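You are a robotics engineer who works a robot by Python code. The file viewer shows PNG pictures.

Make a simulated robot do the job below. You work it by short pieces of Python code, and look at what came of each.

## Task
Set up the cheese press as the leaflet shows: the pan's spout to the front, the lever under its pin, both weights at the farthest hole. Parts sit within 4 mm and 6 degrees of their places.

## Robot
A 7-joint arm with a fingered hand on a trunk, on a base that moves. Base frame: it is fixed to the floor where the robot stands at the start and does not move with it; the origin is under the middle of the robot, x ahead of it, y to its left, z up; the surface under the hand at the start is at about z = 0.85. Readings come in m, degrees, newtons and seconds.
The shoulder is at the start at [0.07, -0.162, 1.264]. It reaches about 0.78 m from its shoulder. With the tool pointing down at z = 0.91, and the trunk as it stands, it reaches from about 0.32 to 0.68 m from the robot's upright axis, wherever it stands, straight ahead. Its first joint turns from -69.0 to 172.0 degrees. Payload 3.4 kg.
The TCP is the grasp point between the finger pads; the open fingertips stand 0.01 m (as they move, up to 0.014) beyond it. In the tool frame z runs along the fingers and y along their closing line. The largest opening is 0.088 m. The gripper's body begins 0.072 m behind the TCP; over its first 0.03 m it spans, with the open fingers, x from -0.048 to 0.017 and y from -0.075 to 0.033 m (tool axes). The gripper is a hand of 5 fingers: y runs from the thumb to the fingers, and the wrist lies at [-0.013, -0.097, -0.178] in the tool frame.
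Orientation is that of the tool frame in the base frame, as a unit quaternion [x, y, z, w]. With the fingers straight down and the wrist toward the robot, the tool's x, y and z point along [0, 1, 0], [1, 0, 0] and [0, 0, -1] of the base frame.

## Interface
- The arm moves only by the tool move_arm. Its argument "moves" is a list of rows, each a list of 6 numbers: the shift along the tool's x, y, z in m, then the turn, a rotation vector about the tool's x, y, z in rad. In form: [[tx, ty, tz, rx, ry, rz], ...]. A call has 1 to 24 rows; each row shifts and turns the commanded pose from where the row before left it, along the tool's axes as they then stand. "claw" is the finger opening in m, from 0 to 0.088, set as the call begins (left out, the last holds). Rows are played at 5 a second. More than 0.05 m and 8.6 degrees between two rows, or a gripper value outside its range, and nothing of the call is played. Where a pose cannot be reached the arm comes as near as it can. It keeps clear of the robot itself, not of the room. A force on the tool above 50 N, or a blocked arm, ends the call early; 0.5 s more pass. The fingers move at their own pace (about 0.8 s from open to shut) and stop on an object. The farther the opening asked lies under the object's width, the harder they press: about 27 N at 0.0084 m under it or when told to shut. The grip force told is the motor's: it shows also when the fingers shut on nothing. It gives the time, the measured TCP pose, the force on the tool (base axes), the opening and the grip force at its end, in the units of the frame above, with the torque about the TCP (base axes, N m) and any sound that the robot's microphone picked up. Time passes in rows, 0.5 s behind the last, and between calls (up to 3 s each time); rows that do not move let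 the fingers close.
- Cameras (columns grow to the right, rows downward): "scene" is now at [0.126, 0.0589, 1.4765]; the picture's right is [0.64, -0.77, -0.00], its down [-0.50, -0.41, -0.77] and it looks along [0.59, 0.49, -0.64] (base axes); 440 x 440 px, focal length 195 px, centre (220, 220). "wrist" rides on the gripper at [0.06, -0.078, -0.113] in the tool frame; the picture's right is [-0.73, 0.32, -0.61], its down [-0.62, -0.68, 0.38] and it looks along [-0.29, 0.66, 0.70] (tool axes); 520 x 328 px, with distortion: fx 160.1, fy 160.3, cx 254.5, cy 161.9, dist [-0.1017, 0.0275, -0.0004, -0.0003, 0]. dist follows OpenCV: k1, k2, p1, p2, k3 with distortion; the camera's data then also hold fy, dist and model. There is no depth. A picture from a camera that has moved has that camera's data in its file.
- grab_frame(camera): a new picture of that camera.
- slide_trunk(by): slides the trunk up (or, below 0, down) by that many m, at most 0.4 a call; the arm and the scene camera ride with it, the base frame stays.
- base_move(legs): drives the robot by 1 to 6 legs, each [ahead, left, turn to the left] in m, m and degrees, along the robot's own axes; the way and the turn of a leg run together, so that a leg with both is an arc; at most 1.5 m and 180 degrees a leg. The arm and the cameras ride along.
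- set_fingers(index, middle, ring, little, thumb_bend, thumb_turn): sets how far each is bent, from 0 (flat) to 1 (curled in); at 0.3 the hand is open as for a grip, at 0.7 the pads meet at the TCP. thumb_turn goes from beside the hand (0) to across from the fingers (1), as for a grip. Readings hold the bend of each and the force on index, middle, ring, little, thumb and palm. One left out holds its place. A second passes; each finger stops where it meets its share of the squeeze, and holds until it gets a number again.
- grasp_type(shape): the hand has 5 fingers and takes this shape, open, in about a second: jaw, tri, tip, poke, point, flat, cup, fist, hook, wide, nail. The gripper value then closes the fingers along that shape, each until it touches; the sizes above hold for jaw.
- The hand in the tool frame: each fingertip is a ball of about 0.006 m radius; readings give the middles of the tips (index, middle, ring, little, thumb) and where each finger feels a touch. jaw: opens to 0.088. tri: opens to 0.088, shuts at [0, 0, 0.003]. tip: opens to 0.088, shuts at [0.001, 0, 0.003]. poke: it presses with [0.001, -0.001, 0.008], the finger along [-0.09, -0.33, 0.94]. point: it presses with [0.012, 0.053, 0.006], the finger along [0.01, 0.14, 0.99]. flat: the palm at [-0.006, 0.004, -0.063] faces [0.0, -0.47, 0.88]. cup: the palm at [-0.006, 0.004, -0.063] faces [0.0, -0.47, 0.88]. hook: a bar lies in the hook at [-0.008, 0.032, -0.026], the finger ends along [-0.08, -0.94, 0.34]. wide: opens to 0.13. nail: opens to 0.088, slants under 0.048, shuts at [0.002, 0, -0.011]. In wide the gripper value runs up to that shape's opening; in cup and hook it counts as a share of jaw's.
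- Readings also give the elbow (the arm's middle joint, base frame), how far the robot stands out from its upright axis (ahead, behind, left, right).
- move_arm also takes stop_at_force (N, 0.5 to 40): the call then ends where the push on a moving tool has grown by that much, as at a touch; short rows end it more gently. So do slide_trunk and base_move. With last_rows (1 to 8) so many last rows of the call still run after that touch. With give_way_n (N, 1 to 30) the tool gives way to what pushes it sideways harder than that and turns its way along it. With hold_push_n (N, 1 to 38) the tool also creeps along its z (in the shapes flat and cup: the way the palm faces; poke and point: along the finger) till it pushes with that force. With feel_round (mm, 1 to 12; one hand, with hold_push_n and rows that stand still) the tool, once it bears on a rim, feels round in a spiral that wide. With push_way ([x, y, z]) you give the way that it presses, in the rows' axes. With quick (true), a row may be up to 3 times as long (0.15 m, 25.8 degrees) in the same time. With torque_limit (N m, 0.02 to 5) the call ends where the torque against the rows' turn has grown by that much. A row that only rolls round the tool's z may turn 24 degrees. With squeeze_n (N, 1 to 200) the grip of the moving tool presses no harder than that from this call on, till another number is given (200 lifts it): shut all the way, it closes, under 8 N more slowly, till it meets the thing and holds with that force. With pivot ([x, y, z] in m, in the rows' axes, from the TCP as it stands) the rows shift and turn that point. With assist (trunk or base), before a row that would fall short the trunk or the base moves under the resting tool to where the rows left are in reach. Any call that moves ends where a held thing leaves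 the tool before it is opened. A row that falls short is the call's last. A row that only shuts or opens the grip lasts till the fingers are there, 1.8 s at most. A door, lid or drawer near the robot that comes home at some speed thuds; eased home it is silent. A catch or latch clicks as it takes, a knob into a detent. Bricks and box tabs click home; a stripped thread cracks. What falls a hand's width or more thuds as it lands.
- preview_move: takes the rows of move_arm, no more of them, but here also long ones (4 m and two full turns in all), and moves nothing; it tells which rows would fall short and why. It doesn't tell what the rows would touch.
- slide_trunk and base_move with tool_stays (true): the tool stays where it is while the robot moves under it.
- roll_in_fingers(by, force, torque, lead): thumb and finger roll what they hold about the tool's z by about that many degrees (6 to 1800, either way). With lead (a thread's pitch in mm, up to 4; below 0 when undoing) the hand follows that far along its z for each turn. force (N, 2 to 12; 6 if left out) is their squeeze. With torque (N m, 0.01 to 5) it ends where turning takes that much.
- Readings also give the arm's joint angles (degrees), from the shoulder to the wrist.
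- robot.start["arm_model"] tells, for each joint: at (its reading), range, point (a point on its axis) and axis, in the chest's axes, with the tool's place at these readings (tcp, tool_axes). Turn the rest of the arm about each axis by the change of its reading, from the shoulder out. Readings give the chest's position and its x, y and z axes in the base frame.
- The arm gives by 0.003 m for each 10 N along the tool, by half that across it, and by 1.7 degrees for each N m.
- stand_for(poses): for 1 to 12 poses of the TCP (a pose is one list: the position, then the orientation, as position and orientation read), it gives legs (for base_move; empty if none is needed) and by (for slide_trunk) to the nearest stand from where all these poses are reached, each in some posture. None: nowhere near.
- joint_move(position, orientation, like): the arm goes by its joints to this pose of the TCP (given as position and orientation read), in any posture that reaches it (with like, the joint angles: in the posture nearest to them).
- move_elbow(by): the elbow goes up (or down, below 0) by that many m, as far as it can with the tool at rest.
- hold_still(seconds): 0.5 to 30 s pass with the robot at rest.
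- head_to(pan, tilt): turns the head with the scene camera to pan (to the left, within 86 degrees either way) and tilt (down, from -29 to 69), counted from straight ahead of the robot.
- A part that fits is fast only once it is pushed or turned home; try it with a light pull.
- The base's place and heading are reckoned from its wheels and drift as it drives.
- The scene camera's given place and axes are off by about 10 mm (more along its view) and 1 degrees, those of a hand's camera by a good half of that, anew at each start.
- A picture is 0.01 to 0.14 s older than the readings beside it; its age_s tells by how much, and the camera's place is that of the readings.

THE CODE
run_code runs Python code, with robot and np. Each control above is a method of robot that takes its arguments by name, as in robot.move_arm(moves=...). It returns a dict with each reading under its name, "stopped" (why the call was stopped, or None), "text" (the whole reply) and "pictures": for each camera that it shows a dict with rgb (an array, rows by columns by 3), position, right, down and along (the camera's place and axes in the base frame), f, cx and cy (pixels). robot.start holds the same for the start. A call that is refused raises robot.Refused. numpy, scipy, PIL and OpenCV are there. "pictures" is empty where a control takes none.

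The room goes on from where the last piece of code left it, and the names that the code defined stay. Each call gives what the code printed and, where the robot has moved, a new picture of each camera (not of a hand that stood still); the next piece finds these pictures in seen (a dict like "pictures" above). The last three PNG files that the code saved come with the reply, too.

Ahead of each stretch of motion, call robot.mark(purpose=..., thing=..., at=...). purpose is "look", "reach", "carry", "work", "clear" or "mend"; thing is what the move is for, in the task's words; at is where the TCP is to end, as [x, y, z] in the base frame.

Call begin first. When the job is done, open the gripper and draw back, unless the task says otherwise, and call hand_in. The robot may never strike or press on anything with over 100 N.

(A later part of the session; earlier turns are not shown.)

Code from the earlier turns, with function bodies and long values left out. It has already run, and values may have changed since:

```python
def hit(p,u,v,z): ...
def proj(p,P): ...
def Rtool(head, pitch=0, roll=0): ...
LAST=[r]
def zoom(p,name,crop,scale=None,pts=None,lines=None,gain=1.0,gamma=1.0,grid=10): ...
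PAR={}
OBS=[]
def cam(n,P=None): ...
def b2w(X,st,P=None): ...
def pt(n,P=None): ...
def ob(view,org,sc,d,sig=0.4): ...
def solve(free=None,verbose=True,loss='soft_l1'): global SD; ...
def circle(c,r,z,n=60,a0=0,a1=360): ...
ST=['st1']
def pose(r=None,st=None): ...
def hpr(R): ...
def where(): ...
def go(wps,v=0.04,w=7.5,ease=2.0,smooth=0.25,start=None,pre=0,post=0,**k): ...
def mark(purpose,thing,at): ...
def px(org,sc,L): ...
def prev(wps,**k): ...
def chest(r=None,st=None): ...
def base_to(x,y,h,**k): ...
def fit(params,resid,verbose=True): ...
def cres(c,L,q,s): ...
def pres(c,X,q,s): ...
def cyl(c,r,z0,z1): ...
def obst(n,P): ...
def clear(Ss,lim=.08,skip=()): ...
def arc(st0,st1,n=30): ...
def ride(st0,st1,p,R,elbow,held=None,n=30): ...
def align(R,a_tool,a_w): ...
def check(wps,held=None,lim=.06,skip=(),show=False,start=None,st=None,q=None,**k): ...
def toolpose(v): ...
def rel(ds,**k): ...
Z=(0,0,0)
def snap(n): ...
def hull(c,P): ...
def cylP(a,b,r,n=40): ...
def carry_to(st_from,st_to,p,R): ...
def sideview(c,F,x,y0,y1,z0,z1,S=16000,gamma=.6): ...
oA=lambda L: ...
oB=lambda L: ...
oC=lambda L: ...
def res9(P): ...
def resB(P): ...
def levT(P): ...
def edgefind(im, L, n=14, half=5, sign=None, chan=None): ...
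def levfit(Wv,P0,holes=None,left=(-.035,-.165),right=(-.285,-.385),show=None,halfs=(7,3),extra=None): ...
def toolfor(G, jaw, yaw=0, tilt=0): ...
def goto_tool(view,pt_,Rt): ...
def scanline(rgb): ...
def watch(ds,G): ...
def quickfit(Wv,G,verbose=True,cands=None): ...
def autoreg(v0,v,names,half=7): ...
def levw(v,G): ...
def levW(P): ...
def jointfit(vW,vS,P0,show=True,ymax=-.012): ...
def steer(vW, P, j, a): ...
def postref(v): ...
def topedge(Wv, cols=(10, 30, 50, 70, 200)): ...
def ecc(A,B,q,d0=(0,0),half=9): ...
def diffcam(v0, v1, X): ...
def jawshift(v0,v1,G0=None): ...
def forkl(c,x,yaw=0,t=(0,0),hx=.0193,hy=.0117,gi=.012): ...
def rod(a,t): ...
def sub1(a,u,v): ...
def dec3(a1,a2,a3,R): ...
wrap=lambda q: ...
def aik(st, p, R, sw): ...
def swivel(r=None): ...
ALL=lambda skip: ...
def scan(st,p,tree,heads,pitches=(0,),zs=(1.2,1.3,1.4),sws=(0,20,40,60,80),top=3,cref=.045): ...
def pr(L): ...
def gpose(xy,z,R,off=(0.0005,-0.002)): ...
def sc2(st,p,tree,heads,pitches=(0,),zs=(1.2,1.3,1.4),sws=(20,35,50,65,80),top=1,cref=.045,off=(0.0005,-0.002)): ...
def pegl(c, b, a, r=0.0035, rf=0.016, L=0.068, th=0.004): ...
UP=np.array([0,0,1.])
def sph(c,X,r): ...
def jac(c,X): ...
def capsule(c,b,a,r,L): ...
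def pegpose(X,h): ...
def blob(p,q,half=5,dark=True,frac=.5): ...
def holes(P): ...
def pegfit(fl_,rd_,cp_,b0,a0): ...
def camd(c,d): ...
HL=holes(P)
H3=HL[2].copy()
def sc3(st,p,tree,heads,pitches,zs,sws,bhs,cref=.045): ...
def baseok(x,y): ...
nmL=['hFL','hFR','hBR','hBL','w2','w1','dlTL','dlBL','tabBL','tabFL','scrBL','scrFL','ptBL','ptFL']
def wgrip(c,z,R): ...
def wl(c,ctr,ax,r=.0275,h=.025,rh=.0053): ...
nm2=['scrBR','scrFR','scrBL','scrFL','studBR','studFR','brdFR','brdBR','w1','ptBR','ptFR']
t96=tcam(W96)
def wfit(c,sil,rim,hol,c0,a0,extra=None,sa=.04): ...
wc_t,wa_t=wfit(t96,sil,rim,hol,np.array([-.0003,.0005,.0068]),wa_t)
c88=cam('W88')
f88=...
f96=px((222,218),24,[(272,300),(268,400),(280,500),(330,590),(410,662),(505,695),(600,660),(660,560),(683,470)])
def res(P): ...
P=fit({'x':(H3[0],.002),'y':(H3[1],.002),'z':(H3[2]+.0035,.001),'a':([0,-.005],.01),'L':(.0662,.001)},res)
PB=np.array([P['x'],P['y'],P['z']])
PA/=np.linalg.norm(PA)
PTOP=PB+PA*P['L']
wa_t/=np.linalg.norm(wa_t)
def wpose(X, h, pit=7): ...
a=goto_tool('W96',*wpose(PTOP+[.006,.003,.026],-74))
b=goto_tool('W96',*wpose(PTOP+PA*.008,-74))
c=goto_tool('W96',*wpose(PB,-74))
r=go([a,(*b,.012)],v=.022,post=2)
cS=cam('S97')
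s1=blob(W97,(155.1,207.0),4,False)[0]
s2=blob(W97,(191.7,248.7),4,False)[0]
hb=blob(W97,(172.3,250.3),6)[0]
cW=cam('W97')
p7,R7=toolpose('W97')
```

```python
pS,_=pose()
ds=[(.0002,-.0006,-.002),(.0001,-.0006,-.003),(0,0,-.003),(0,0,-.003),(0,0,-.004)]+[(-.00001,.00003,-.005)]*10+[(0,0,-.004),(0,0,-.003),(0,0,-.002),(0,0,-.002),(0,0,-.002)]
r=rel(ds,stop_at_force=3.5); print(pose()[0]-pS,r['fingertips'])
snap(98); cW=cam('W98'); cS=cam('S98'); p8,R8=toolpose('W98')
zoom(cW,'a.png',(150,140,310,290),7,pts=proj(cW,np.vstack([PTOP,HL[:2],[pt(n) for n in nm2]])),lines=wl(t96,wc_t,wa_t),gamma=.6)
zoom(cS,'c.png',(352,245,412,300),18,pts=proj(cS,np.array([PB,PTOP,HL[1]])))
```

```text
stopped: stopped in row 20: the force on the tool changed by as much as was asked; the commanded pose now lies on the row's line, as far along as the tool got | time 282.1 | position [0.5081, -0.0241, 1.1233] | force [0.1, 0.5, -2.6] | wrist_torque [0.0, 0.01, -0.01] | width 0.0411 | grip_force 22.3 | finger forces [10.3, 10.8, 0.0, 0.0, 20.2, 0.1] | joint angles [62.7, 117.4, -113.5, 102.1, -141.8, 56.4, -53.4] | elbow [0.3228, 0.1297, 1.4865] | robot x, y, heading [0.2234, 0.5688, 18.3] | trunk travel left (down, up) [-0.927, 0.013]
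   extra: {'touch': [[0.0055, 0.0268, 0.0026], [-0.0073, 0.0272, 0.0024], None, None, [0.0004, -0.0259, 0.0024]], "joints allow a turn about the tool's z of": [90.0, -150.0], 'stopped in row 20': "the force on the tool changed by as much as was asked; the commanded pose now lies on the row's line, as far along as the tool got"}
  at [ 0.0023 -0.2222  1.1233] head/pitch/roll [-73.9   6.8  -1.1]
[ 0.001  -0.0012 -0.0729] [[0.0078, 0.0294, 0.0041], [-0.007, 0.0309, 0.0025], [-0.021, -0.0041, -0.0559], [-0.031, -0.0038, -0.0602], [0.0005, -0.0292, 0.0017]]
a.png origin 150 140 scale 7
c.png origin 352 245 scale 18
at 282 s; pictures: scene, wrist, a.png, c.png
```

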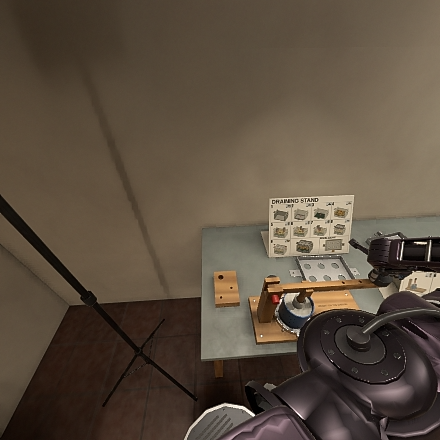

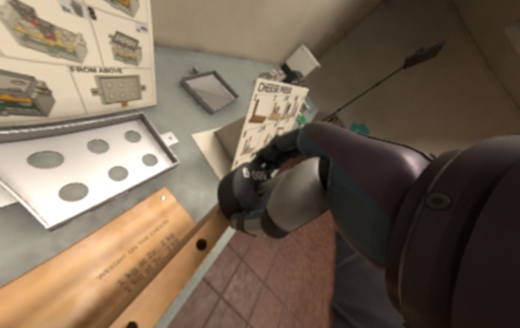

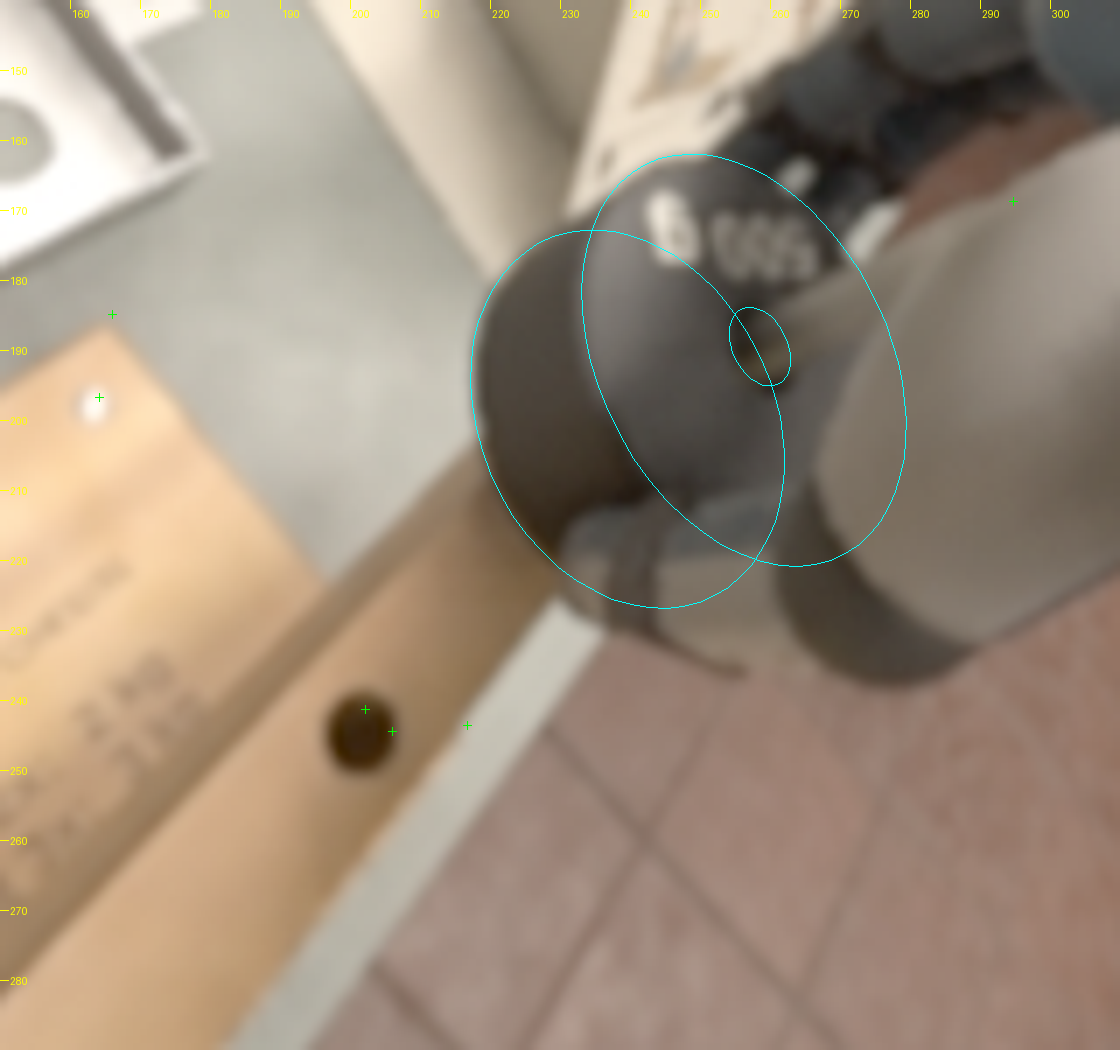

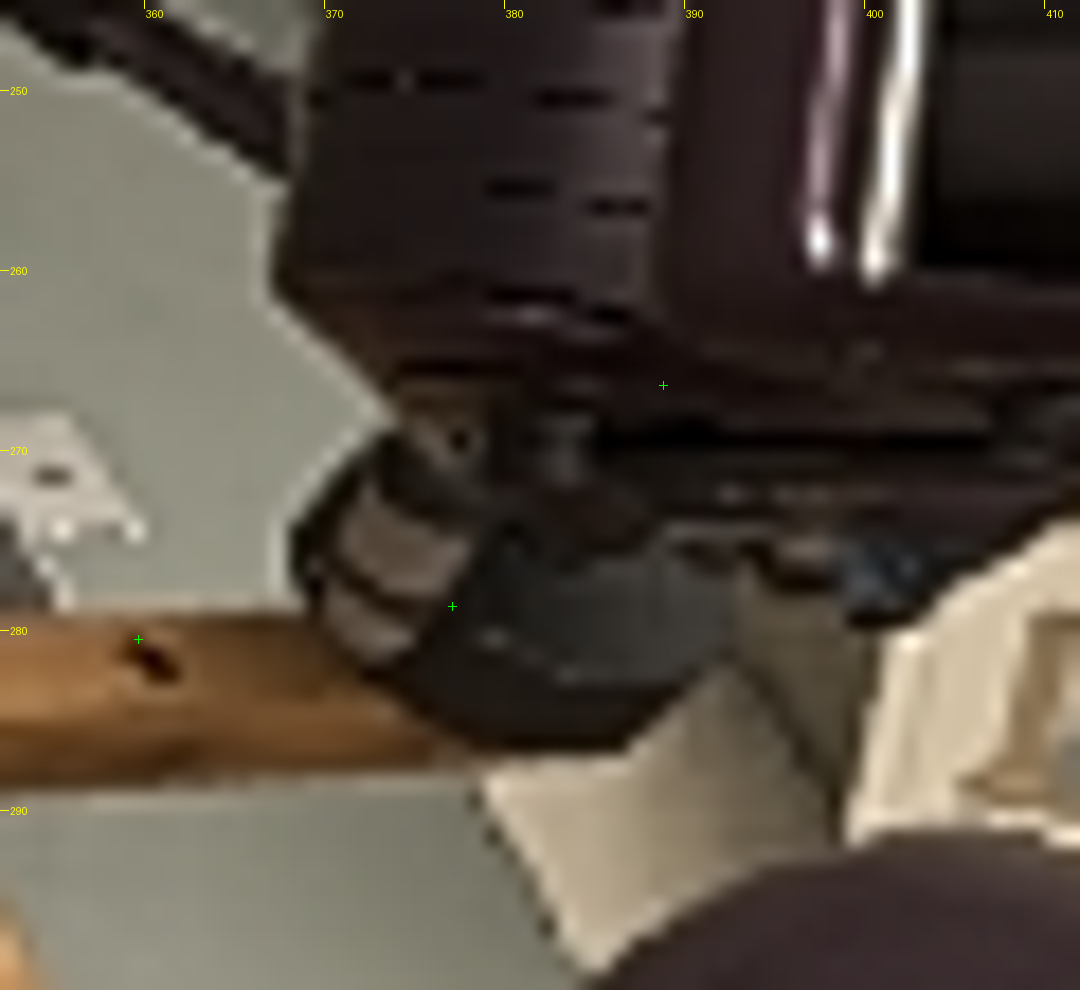

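```python
W1=pt('w1')[:2].copy(); obst('wt',cyl(PB[:2],.0275,1.10,1.127)); TRw=ALL(('table',))
for b in [(-.43,.27),(-.39,.255),(-.36,.235),(-.33,.2)]:
    print(b,round(baseok(*b),3))
    for bh in (35,50,65):
        for z in (1.25,1.35,1.44):
            o1=sc3(b,np.r_[W1,.867],TRw,(-75,-90,-105,-120),(0,),(z,),(35,50,65,80),(bh,),cref=.04)
            s=[v[0] for v in o1.values() if v and v[0][0]>.95]
            if s: print('   ',s)
```

```text
(-0.43, 0.27) 0.076
(-0.39, 0.255) 0.05
    [(0.98, 'bh', 50, 'z', 1.25, 'h', -105, 0, 'sw', 65, 'm', 13, 0.049, [-53, 106, -14, 89, -89, 58, -17])]
    [(1.3, 'bh', 50, 'z', 1.35, 'h', -120, 0, 'sw', 65, 'm', 18, 0.055, [58, 70, -129, 60, -76, 60, -20])]
    [(0.99, 'bh', 65, 'z', 1.25, 'h', -90, 0, 'sw', 80, 'm', 13, 0.041, [2, 103, -83, 95, -101, 43, -18])]
    [(1.06, 'bh', 65, 'z', 1.35, 'h', -120, 0, 'sw', 50, 'm', 14, 0.04, [-34, 73, -22, 59, -92, 67, -24])]
(-0.36, 0.235) 0.038
    [(1.09, 'bh', 35, 'z', 1.35, 'h', -105, 0, 'sw', 50, 'm', 15, 0.053, [70, 57, -132, 75, -99, 66, -11])]
    [(1.08, 'bh', 35, 'z', 1.44, 'h', -120, 0, 'sw', 65, 'm', 15, 0.04, [49, 37, -131, 30, -67, 61, -27])]
    [(1.25, 'bh', 50, 'z', 1.25, 'h', -90, 0, 'sw', 65, 'm', 17, 0.048, [-45, 107, -22, 104, -107, 57, -8])]
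    [(1.06, 'bh', 50, 'z', 1.35, 'h', -120, 0, 'sw', 50, 'm', 14, 0.063, [41, 75, -101, 72, -92, 67, -9])]
    [(1.52, 'bh', 50, 'z', 1.44, 'h', -120, 0, 'sw', 65, 'm', 24, 0.055, [35, 54, -111, 40, -74, 57, -23])]
    [(1.15, 'bh', 65, 'z', 1.25, 'h', -90, 0, 'sw', 65, 'm', 16, 0.044, [40, 106, -110, 103, -112, 56, -12])]
    [(1.1, 'bh', 65, 'z', 1.35, 'h', -120, 0, 'sw', 50, 'm', 15, 0.057, [-45, 74, -13, 71, -96, 66, -13])]
    [(1.59, 'bh', 65, 'z', 1.44, 'h', -120, 0, 'sw', 80, 'm', 23, 0.057, [11, 61, -94, 38, -63, 51, -30])]
(-0.33, 0.2) 0.042
    [(1.45, 'bh', 35, 'z', 1.44, 'h', -105, 0, 'sw', 50, 'm', 20, 0.059, [52, 43, -123, 57, -98, 61, -10])]
    [(1.05, 'bh', 50, 'z', 1.25, 'h', -75, 0, 'sw', 65, 'm', 16, 0.038, [-50, 109, -18, 117, -124, 61, 0])]
    [(1.11, 'bh', 50, 'z', 1.35, 'h', -105, 0, 'sw', 50, 'm', 15, 0.066, [51, 75, -113, 88, -106, 66, 0])]
    [(1.93, 'bh', 50, 'z', 1.44, 'h', -120, 0, 'sw', 65, 'm', 26, 0.07, [42, 56, -119, 55, -78, 55, -9])]
    [(1.21, 'bh', 65, 'z', 1.25, 'h', -105, 0, 'sw', 80, 'm', 16, 0.066, [-21, 106, -59, 106, -93, 46, 1])]
    [(1.1, 'bh', 65, 'z', 1.35, 'h', -105, 0, 'sw', 50, 'm', 15, 0.065, [-50, 75, -11, 88, -111, 66, -4])]
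    [(1.81, 'bh', 65, 'z', 1.44, 'h', -120, 0, 'sw', 65, 'm', 25, 0.07, [4, 65, -76, 55, -84, 54, -12])]
at 282 s; pictures: none, as the robot has not moved
```

```python
st=chest(); p0,R0=pose()
for stB_,h in [((-.335,.205,42),-108),((-.335,.205,48),-112),((-.335,.205,54),-112)]:
    stB=(*stB_,st[3]); Rw1=Rtool(h,0)
    hv=carry_to(stB,st,np.r_[W1+[.005,.005],1.2],Rw1); gp=carry_to(stB,st,np.r_[W1,.867],Rw1)
    print(stB_,h,hv[0],hpr(hv[1]))
    wps=[(p0+[0,0,.068],R0,.03),hv]
    q=check(wps,lim=.06,skip=('peg2','wt','lever'))
    q=check([(np.r_[W1,.867],Rw1)],start=(np.r_[W1+[.005,.005],1.2],Rw1),st=stB,q=q,lim=.09,skip=('table',),show=(h==-112 and stB_[2]==48))
    r=prev(wps+[gp])
```

```text
(-0.335, 0.205, 42) -108 [0.036  0.0339 1.2   ] [-116.2   -0.     0. ]
clear {} end q [-28. 128. -19. 114. -76.  70.  -9.] elbow [-0.05  0.03  1.59]
clear {'pusher': (0.059, 'step', 9, 'sphere', 16), 'mould': (0.047, 'step', 10, 'sphere', 3), 'board': (0.021, 'step', 10, 'sphere', 3), 'post': (0.032, 'step', 10, 'sphere', 16), 'pin': (0.044, 'step', 10, 'sphere', 15), 'tray': (0.078, 'step', 10, 'sphere', 2), 'lever': (0.048, 'step', 10, 'sphere', 16)} end q [  19.   51.  -62.   57. -126.   78.  -18.] elbow [0.04 0.02 1.24]
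19 rows: would fall short: row 14, 15, 16, 17, 18, 19 (row 14: joint 1 at its end (1 is at the shoulder); short by 0.031 m and 0.0 degrees; another posture of the arm reaches the last pose; with assist the robot looks for a place from which the rows are in reach)
(-0.335, 0.205, 48) -112 [ 0.0088 -0.0135  1.2   ] [-126.2   -0.     0. ]
clear {} end q [-16. 124. -33. 114. -76.  70.  -8.] elbow [-0.08 -0.01  1.59]
[-20. 125. -33. 114. -75.  67.  -8.] 0.0 [0.08 0.03 1.59]
[-26. 122. -30. 112. -77.  64.  -6.] 0.0 [0.09 0.04 1.57]
[-36. 118. -24. 109. -81.  62.  -3.] 0.0 [0.1  0.04 1.54]
[-48. 115. -15. 105. -84.  61.  -0.] 0.0 [0.11 0.04 1.5 ]
[-62. 114.  -5. 100. -85.  58.   1.] 0.0 [0.12 0.05 1.47]
[-66. 107.   0. 100. -93.  53.   2.] 0.0083 [0.11 0.02 1.45]
[ -66.   99.    0.   99. -101.   46.    2.] 0.0222 [ 0.09 -0.01  1.44]
[ -66.   92.    0.   99. -109.   39.    1.] 0.0411 [ 0.07 -0.04  1.42]
[   6.   60.  -48.   70. -122.   81.  -12.] 0.0001 [0.05 0.01 1.27]
[  11.   56.  -55.   60. -120.   76.  -14.] 0.0 [0.05 0.03 1.26]
[  14.   55.  -60.   57. -118.   74.  -15.] 0.0 [0.05 0.03 1.25]
clear {'pusher': (0.075, 'step', 10, 'sphere', 16), 'mould': (0.045, 'step', 10, 'sphere', 3), 'board': (0.019, 'step', 10, 'sphere', 3), 'post': (0.043, 'step', 10, 'sphere', 16), 'pin': (0.053, 'step', 10, 'sphere', 15), 'lever': (0.06, 'step', 10, 'sphere', 16), 'tray': (0.079, 'step', 10, 'sphere', 2)} end q [  14.   55.  -60.   57. -118.   74.  -15.] elbow [0.05 0.03 1.25]
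20 rows: would fall short: row 15, 16, 17, 18, 19, 20 (row 15: joint 1 at its end (1 is at the shoulder); short by 0.017 m and 0.0 degrees; another posture of the arm reaches the last pose; with assist the robot looks for a place from which the rows are in reach)
(-0.335, 0.205, 54) -112 [-0.0233 -0.0577  1.2   ] [-132.2   -0.     0. ]
clear {} end q [ -3. 123. -49. 115. -78.  69. -10.] elbow [-0.11 -0.03  1.59]
clear {'pusher': (0.08, 'step', 4, 'sphere', 3), 'mould': (0.045, 'step', 10, 'sphere', 3), 'board': (0.019, 'step', 10, 'sphere', 3), 'post': (0.051, 'step', 10, 'sphere', 16), 'pin': (0.059, 'step', 10, 'sphere', 15), 'lever': (0.069, 'step', 10, 'sphere', 16), 'tray': (0.079, 'step', 10, 'sphere', 2)} end q [   6.   59.  -58.   58. -113.   69.  -13.] elbow [0.06 0.05 1.26]
21 rows: every row is in reach
at 282 s; pictures: scene, wrist
```

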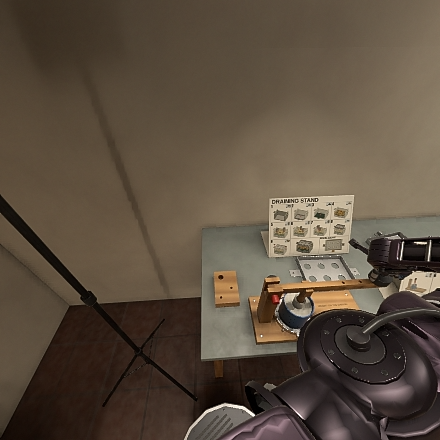

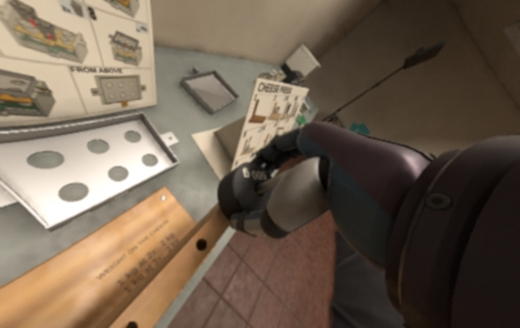

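```python
up_=(p0+[0,0,.072],R0)
q0=check([up_],lim=0)
for stB_,h in [((-.335,.205,60),-112),((-.335,.205,66),-112),((-.33,.195,72),-112)]:
    stB=(*stB_,st[3]); Rw1=Rtool(h,0)
    s0=carry_to(st,stB,*up_); print(stB_,h,s0[0],hpr(s0[1]))
    wps=[(np.r_[W1+[.02,.005],1.10],Rw1),(np.r_[W1,.97],Rw1),(np.r_[W1,.867],Rw1)]
    q=check(wps,start=s0,st=stB,q=q0,lim=.08,skip=('table',),show=(stB_[2]==66))
    r=prev([up_]+[carry_to(stB,st,*w) for w in wps])
```

```text
clear {} end q [  53.  125.  -98.  107. -132.   58.  -62.] elbow [-0.24 -0.12  1.53]
(-0.335, 0.205, 60) -112 [ 0.2697 -0.0462  1.1953] [-47.7   6.8  -1.1]
clear {'mould': (0.045, 'step', 16, 'sphere', 3), 'board': (0.019, 'step', 16, 'sphere', 3), 'post': (0.071, 'step', 16, 'sphere', 15), 'pin': (0.073, 'step', 16, 'sphere', 15), 'tray': (0.079, 'step', 16, 'sphere', 2)} end q [ 14.  65. -85.  58. -94.  55. -11.] elbow [0.09 0.09 1.29]
18 rows: every row is in reach
(-0.335, 0.205, 66) -112 [0.2926 0.0184 1.1953] [-41.7   6.8  -1.1]
[  52.  125.  -98.  108. -132.   59.  -60.] 0.0 [ 0.04 -0.02  1.53]
[  51.  123.  -97.  108. -129.   62.  -54.] 0.0 [ 0.04 -0.01  1.53]
[  48.  121.  -97.  109. -126.   66.  -46.] 0.0 [ 0.05 -0.    1.53]
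[  45.  119.  -96.  109. -121.   68.  -40.] 0.0 [0.06 0.   1.53]
[  42.  117.  -95.  108. -117.   69.  -33.] 0.0 [0.07 0.01 1.53]
[  39.  115.  -94.  107. -112.   69.  -27.] 0.0 [0.08 0.02 1.52]
[  36.  114.  -92.  107. -106.   69.  -22.] 0.0 [0.08 0.03 1.52]
[  34.  112.  -92.  106. -101.   68.  -17.] 0.0 [0.09 0.04 1.52]
[ 32. 111. -92. 104. -96.  67. -13.] 0.0 [0.09 0.04 1.51]
[ 30. 109. -92. 103. -92.  65.  -9.] 0.0 [0.1  0.05 1.5 ]
[ 29. 105. -95. 100. -90.  61.  -6.] 0.0 [0.11 0.05 1.48]
[ 26.  98. -97.  96. -91.  56.  -4.] 0.0 [0.12 0.07 1.45]
[ 24.  92. -99.  90. -91.  52.  -3.] 0.0 [0.12 0.08 1.42]
[  21.   84. -100.   82.  -89.   49.   -3.] 0.0 [0.12 0.09 1.38]
[  18.   76. -100.   72.  -85.   46.   -6.] 0.0 [0.12 0.11 1.35]
[ 15.  69. -98.  62. -81.  45. -11.] 0.0 [0.11 0.12 1.31]
[ 14.  66. -97.  58. -80.  45. -13.] 0.0 [0.1  0.12 1.3 ]
clear {'mould': (0.044, 'step', 14, 'sphere', 3), 'board': (0.019, 'step', 16, 'sphere', 3), 'post': (0.077, 'step', 16, 'sphere', 15), 'pin': (0.079, 'step', 16, 'sphere', 14), 'tray': (0.079, 'step', 16, 'sphere', 2)} end q [ 14.  66. -97.  58. -80.  45. -13.] elbow [0.1  0.12 1.3 ]
19 rows: every row is in reach
(-0.33, 0.195, 72) -112 [0.3137 0.075  1.1953] [-35.7   6.8  -1.1]
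clear {'mould': (0.044, 'step', 15, 'sphere', 3), 'board': (0.019, 'step', 17, 'sphere', 3), 'tray': (0.079, 'step', 17, 'sphere', 2)} end q [  12.   67. -105.   58.  -68.   38.  -16.] elbow [0.11 0.15 1.3 ]
20 rows: every row is in reach
at 282 s; pictures: scene, wrist
```

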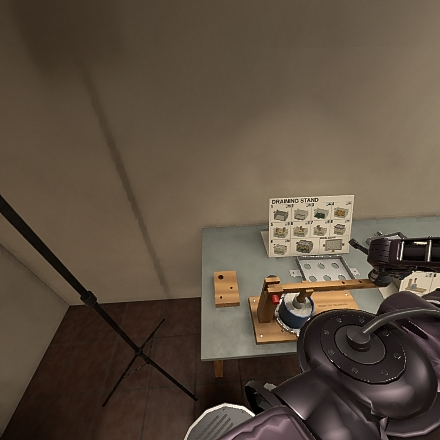

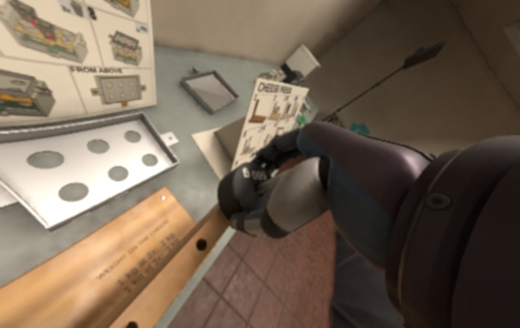

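```python
p0,R0=pose(); mark('clear','weight',p0+[0,0,.075])
ds=[(0,0,-.001),Z,Z,(0,0,.006),(0,0,.014),(0,0,.02),(0,0,.02),(0,0,.012),(0,0,.005)]
r=rel(ds,claw=.072)
snap(99); cW=cam('W99'); cS=cam('S99')
zoom(cW,'a.png',(140,150,300,300),7,pts=proj(cW,np.vstack([PTOP,HL[:2],[pt(n) for n in nm2]])),lines=wl(cW,PB+PA*.0122,PA),gamma=.6)
zoom(cS,'c.png',(255,240,412,330),8,pts=proj(cS,np.array([PB,PTOP,HL[1]])))
```

```text
stopped: None | time 284.6 | position [0.5063, -0.0236, 1.1973] | force [-0.3, 0.7, 0.0] | wrist_torque [0.02, -0.01, 0.0] | width 0.0744 | grip_force 0.0 | finger forces [0.0, 0.1, 0.1, 0.1, 0.1, 0.1] | joint angles [58.8, 126.4, -99.3, 108.3, -133.6, 61.2, -64.9] | elbow [0.291, 0.1412, 1.5213] | robot x, y, heading [0.2234, 0.5688, 18.3] | trunk travel left (down, up) [-0.927, 0.013]
   extra: {"joints allow a turn about the tool's z of": [110.0, -150.0]}
  at [ 0.0005 -0.2222  1.1973] head/pitch/roll [-73.8   6.9  -1. ]
a.png origin 140 150 scale 7
c.png origin 255 240 scale 8
at 285 s; pictures: scene, wrist, a.png, c.png
```

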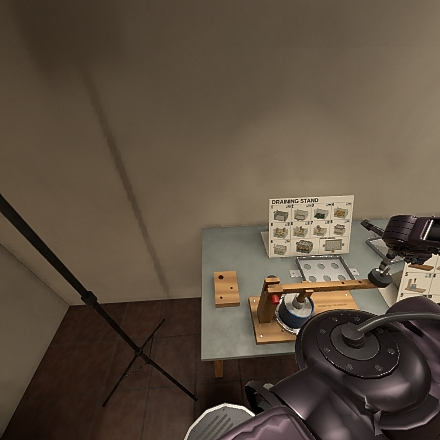

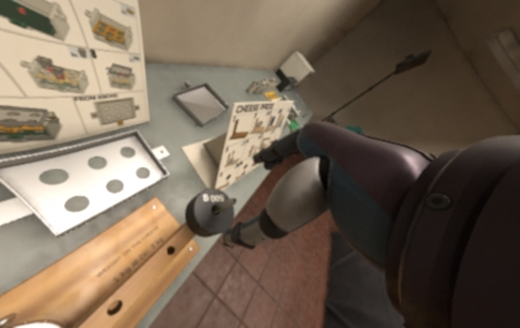

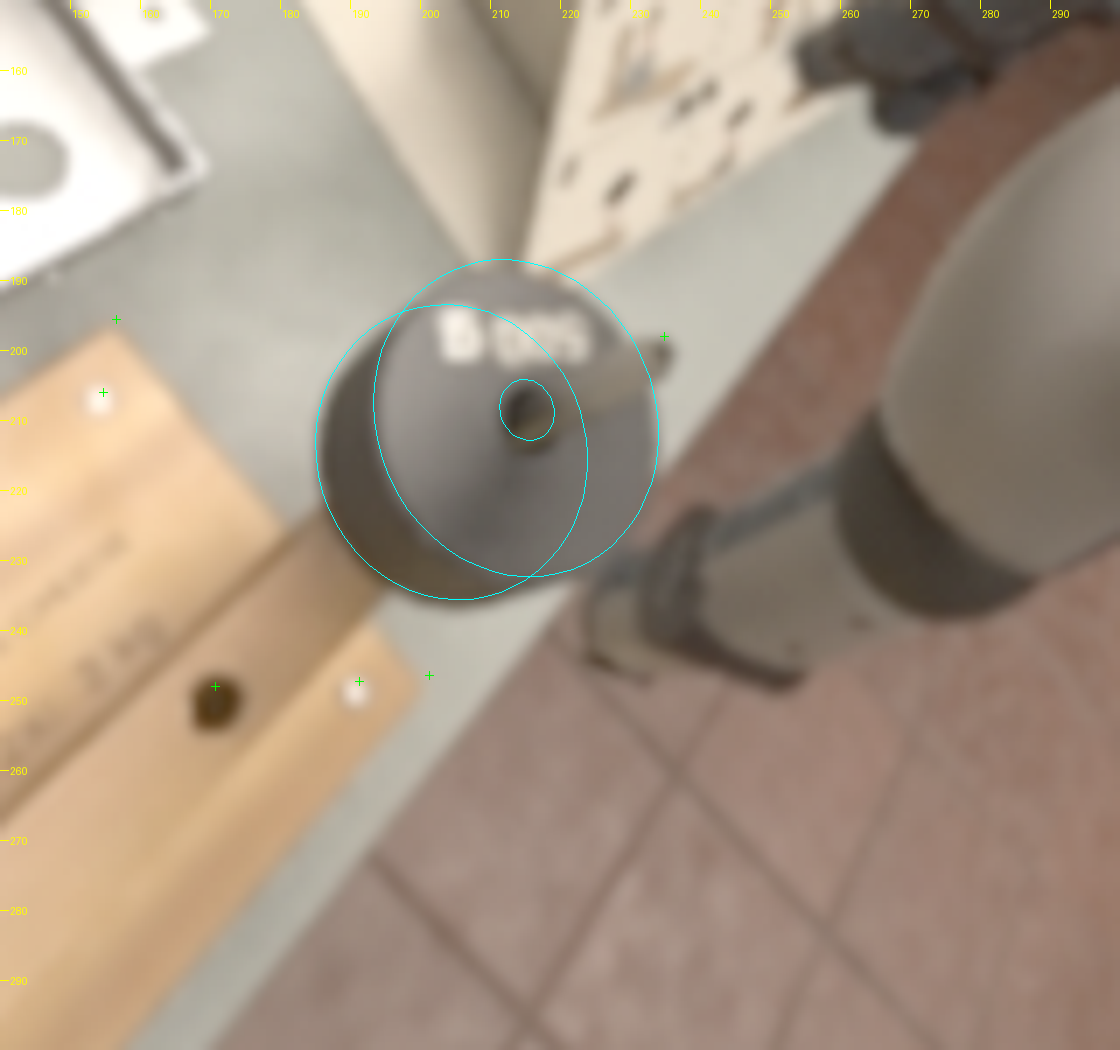

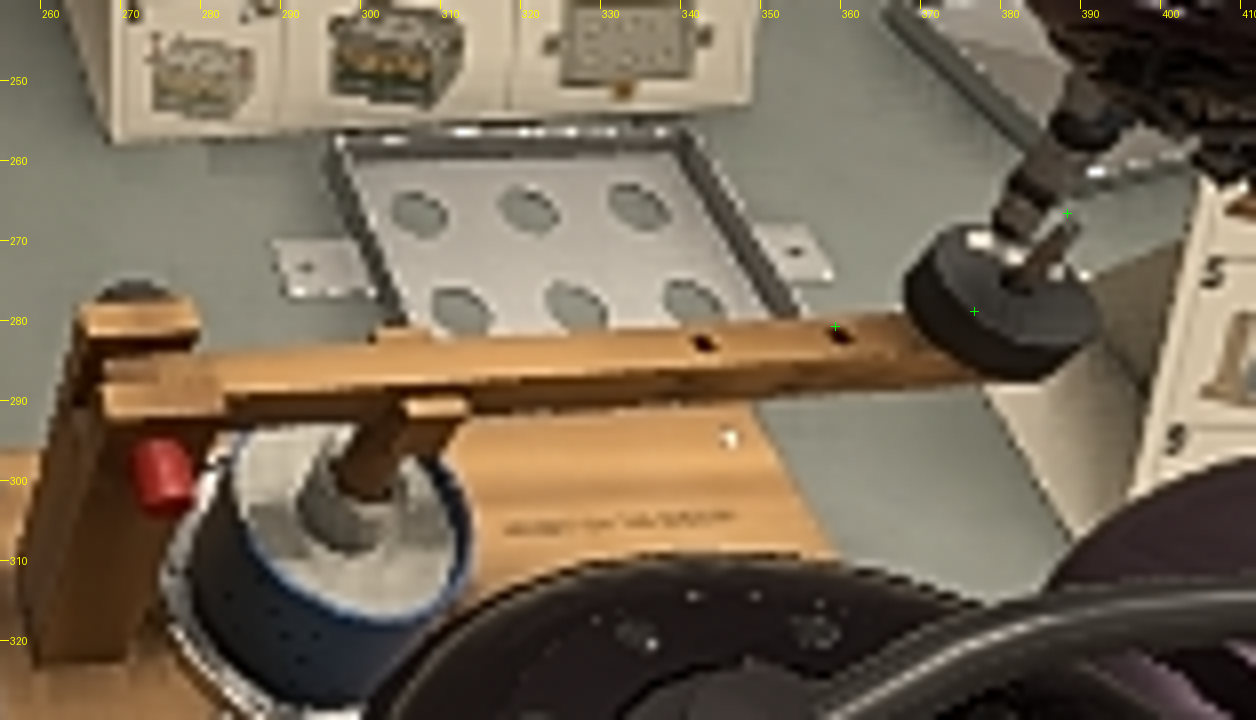

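```python
st=chest(); stB=(-.34,.205,64,st[3]); p0,R0=pose()
Ss_,tr_=ride(st,stB,p0,R0,b2w(LAST[0]['elbow'],ST[0]),None); print(clear(Ss_,.12),tr_[-1],min(baseok(a[0],a[1]) for a in arc(st,stB)))
mark('reach','weight',np.r_[W1,.867])
r=base_to(*stB[:3]); print(chest())
snap(100); cW=cam('W100'); cS=cam('S100')
nm3=nm2+['dlTL','dlBL','hBR','hFR','hBL','tabBL']
zoom(cW,'a.png',(0,0,520,328),2,pts=proj(cW,np.array([pt(n) for n in nm3])),grid=50)
zoom(cS,'b.png',(150,170,440,440),4,pts=proj(cS,np.array([pt(n) for n in nmL]+[[-.02,.266,0],[-.124,.438,0]])),gamma=.7)
```

```text
{'lever': (0.112, 'step', 0, 'sphere', 2), 'peg2': (0.056, 'step', 1, 'sphere', 2), 'wt': (0.087, 'step', 0, 'sphere', 2)} [ 0.2798 -0.0035  1.1973] 0.04471842880135235
leg [ 0.008 -0.114 30.203]
stopped: None | time 287.2 | position [0.8321, 0.1094, 1.1973] | force [0.0, 0.8, -0.1] | wrist_torque [0.02, 0.0, 0.01] | width 0.0744 | grip_force 0.0 | finger forces [0.0, 0.0, 0.1, 0.0, 0.0, 0.0] | joint angles [58.8, 126.4, -99.3, 108.3, -133.6, 61.3, -64.9] | elbow [0.5611, 0.1438, 1.5221] | robot x, y, heading [0.2879, 0.4785, 48.1] | trunk travel left (down, up) [-0.929, 0.011]
  at [ 0.2789 -0.007   1.1973] head/pitch/roll [-43.9   6.7  -1. ]
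(np.float64(-0.33902670421043063), np.float64(0.2043231436616078), np.float64(63.59741346787901), np.float64(1.4431))
a.png origin 0 0 scale 2
b.png origin 150 170 scale 4
at 287 s; pictures: scene, wrist, a.png, b.png
```

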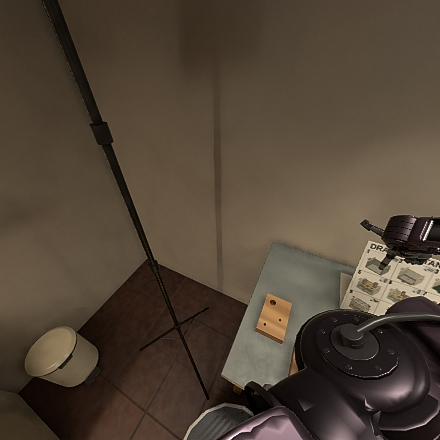

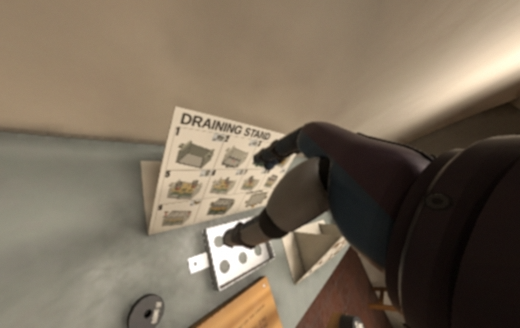

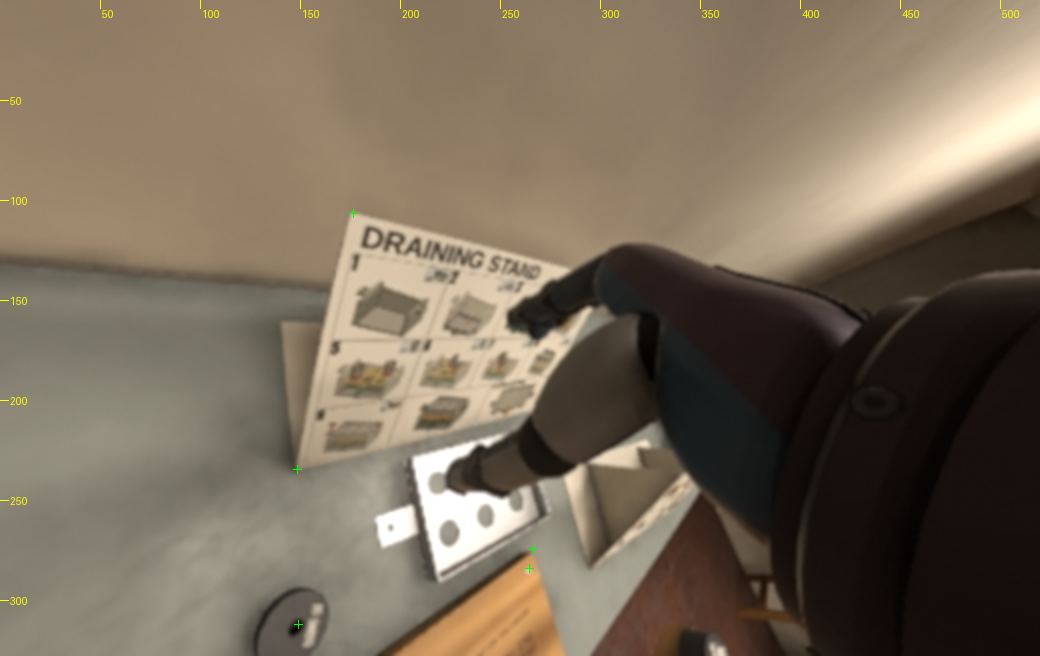

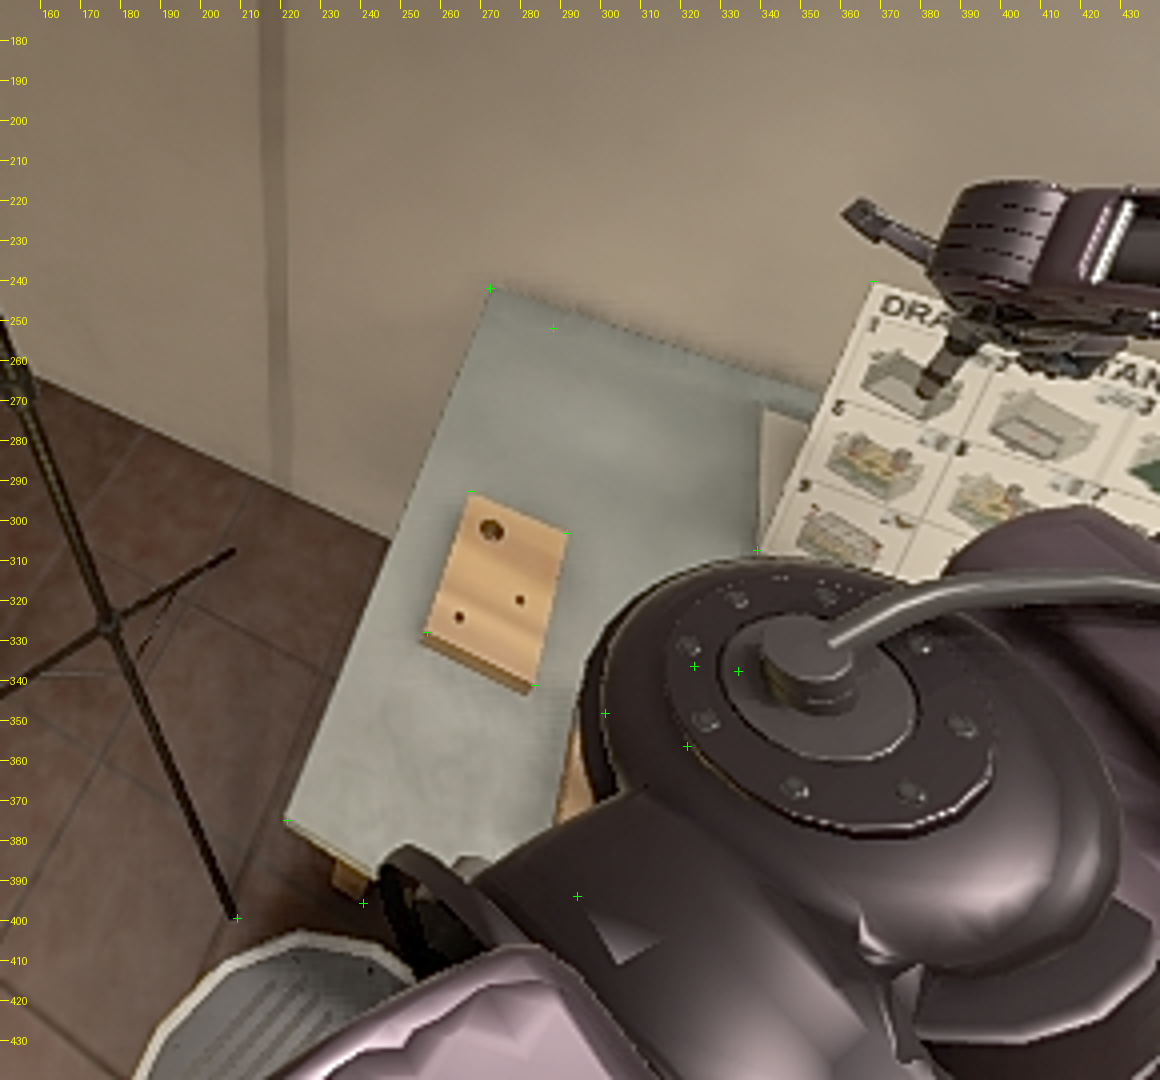

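```python
s1=blob(W100,(264.3,284.3),4,False)[0]; hw=blob(W100,(147.8,313.5),4)[0]; print(s1,hw)
ob('W100',(0,0),1,{'scrBR':(*s1,.3)}); ob('W100',(0,0),2,{'dlTL':(353,212,.8),'dlBL':(298,468,.8)})
ob('S100',(150,170),4,{'hBL':(473,492,.6),'hBR':(570,532,.6),'hFL':(423,633,.7),'hFR':(533,685,.7),'tabFL':(285,818,.6)})
solve(free=[ST[0],'v_S100','v_W100'],verbose=False); print(chest()); where()
print('w1 from here',hit(cam('W100'),*hw,.876))
RW1=Rtool(-106,0)
wps=[(np.r_[W1+[.025,.003],1.11],RW1),(np.r_[W1+[.002,0],.945],RW1)]
q=check(wps+[(np.r_[W1,.867],RW1)],lim=.08,skip=('table',)); r=prev(wps+[(np.r_[W1,.867],RW1)]); assert 'every row' in r['text']
r=go(wps,post=1); print(swivel(),b2w(r['elbow'],ST[0]))
snap(101); cW=cam('W101')
zoom(cW,'a.png',(170,160,260,250),12,pts=proj(cW,pt('w1')),gamma=.6)
```

```text
[264.187  285.7989] [148.1125 313.9769]
(np.float64(-0.34009996268449494), np.float64(0.19845873728997837), np.float64(64.05437507070438), np.float64(1.4431))
  at [ 0.2795 -0.0079  1.1973] head/pitch/roll [-43.4   6.7  -1. ]
w1 from here [0.153  0.0324 0.876 ]
clear {'mould': (0.048, 'step', 15, 'sphere', 3), 'board': (0.022, 'step', 16, 'sphere', 3), 'post': (0.068, 'step', 16, 'sphere', 15), 'pin': (0.07, 'step', 16, 'sphere', 14), 'tray': (0.077, 'step', 16, 'sphere', 2)} end q [ 15.  66. -94.  59. -90.  48. -12.] elbow [0.09 0.11 1.3 ]
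17 rows: every row is in reach
stopped: None | time 291.2 | position [0.7266, 0.1843, 0.9449] | force [-1.0, 0.8, -0.2] | wrist_torque [0.0, 0.02, -0.01] | width 0.0744 | grip_force 0.1 | finger forces [0.0, 0.0, 0.1, 0.0, 0.1, 0.0] | joint angles [24.6, 82.0, -99.9, 82.1, -96.3, 51.7, -2.9] | elbow [0.699, 0.245, 1.3771] | robot x, y, heading [0.2879, 0.4785, 48.1] | trunk travel left (down, up) [-0.929, 0.011]
   extra: {"joints allow a turn about the tool's z of": [260.0, -60.0]}
  at [0.1575 0.0351 0.9449] head/pitch/roll [-106.     0.1    0.1]
70.18625523957884 [0.1142 0.0859 1.3771]
a.png origin 170 160 scale 12
at 291 s; pictures: scene, wrist, a.png
```

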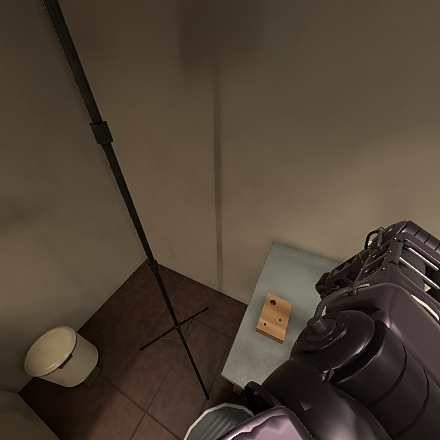

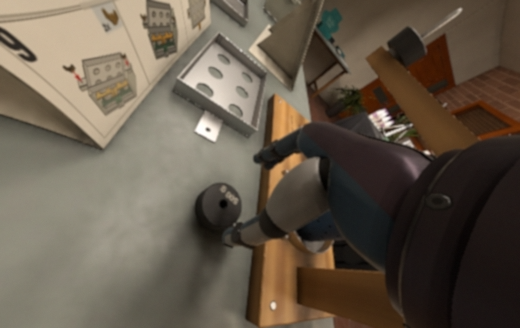

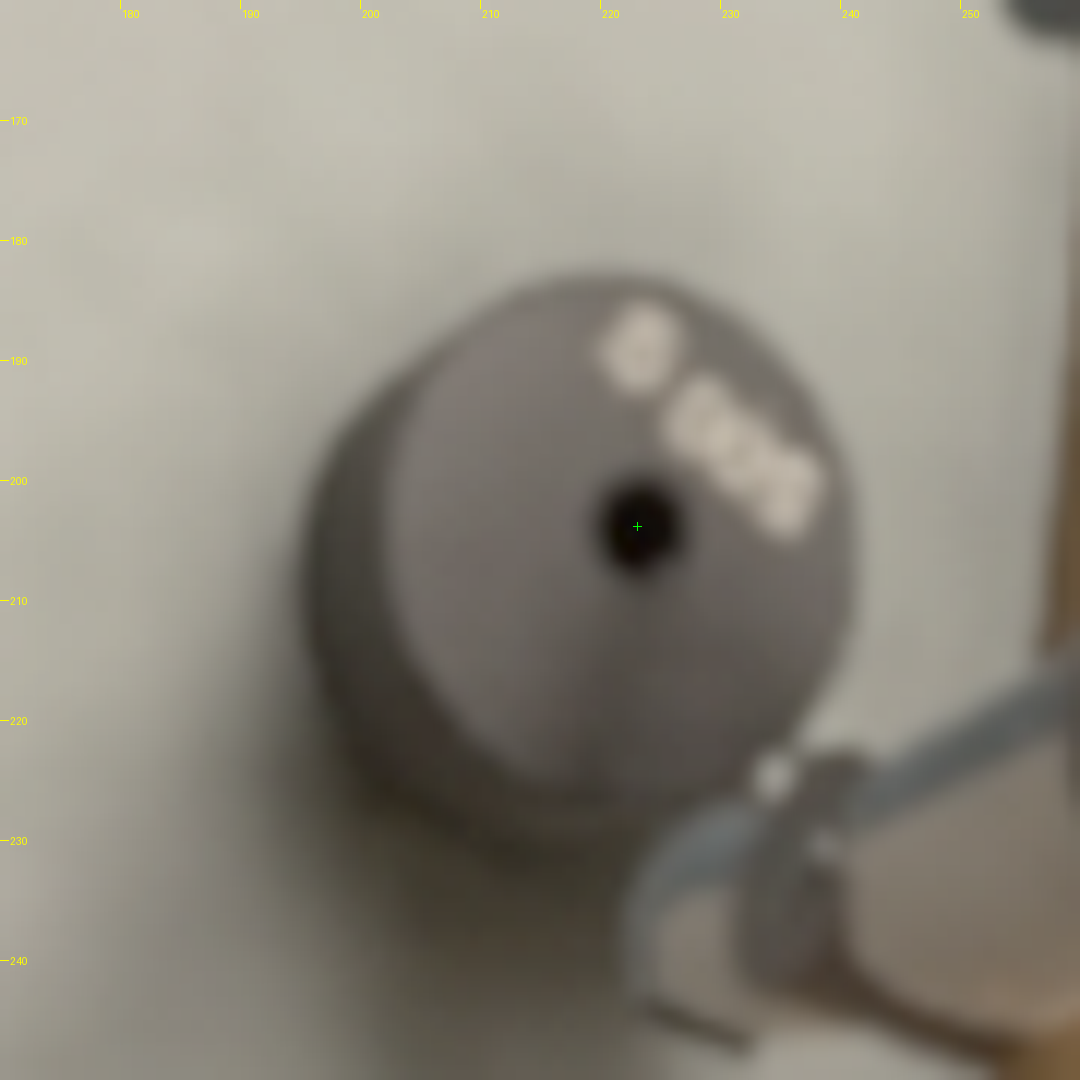

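```python
o=(170,160)
t101=px(o,12,[(385,510),(410,395),(500,305),(610,268),(710,300),(800,385),(852,490),(858,590),(820,705),(520,775),(430,680),(392,590)])
b101=px(o,12,[(335,450),(300,570),(310,680)])
hw=blob(W101,(223.3,204),6)[0]
def res(P):
    c=(P['x'],P['y']); return [cres(cW,circle(c,P['r'],P['z']),t101,.4),cres(cW,circle(c,P['r'],P['z']-.0245),b101,.4),pres(cW,np.r_[c,P['z']],hw,.3)]
P=fit({'x':(W1[0],.01),'y':(W1[1],.01),'z':(.876,.001),'r':(.0275,.0005)},res); W1=np.array([P['x'],P['y']])
g=goto_tool('W101',np.r_[W1,.868],RW1)
wps=[(g[0]+[0,0,.035],g[1]),(g[0],g[1],.016)]
check(wps,skip=('table',),lim=.08,v=.025); r=prev(wps,v=.025); assert 'every row' in r['text']
r=go(wps,v=.025,post=1); print(b2w(r['elbow'],ST[0]),r['fingertips'])
snap(102); cW=cam('W102')
zoom(cW,'a.png',(200,140,300,250),10,gamma=.6,lines=wl(cW,np.r_[W1,.864],UP))
```

```text
x 0.1545 +- 0.0005
  y 0.0332 +- 0.0004
  z 0.8759 +- 0.001
  r 0.0272 +- 0.0002
  res [[-0.3, 0.9, 0.0, 1.5, 0.1, -1.1, -0.3, -0.4, 0.1, -0.0, -0.8, -0.4], [-1.1, -0.4, 1.9], [-0.4, -0.5]]
clear {'mould': (0.047, 'step', 5, 'sphere', 3), 'board': (0.022, 'step', 5, 'sphere', 3), 'post': (0.07, 'step', 5, 'sphere', 15), 'pin': (0.071, 'step', 5, 'sphere', 14), 'tray': (0.078, 'step', 5, 'sphere', 2)} end q [ 18.  67. -98.  61. -90.  47. -10.] elbow [0.1  0.11 1.3 ]
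6 rows: every row is in reach
stopped: None | time 292.8 | position [0.7228, 0.1807, 0.8682] | force [0.4, -0.2, -0.1] | wrist_torque [0.04, 0.03, 0.01] | width 0.0744 | grip_force 0.0 | finger forces [0.0, 0.0, 0.0, 0.0, 0.0, 0.0] | joint angles [18.2, 66.8, -99.7, 60.9, -88.6, 46.1, -10.5] | elbow [0.69, 0.2779, 1.301] | robot x, y, heading [0.2879, 0.4785, 48.1] | trunk travel left (down, up) [-0.929, 0.011]
   extra: {"joints allow a turn about the tool's z of": [40.0, -60.0]}
  at [0.1548 0.0306 0.8682] head/pitch/roll [-106.1    0.1    0.1]
[0.0965 0.1151 1.301 ] [[0.0071, 0.0409, 0.0055], [-0.0074, 0.0424, 0.0032], [-0.0216, -0.0059, -0.0473], [-0.0306, -0.0071, -0.0516], [0.0004, -0.043, 0.002]]
a.png origin 200 140 scale 10
at 293 s; pictures: scene, wrist, a.png
```

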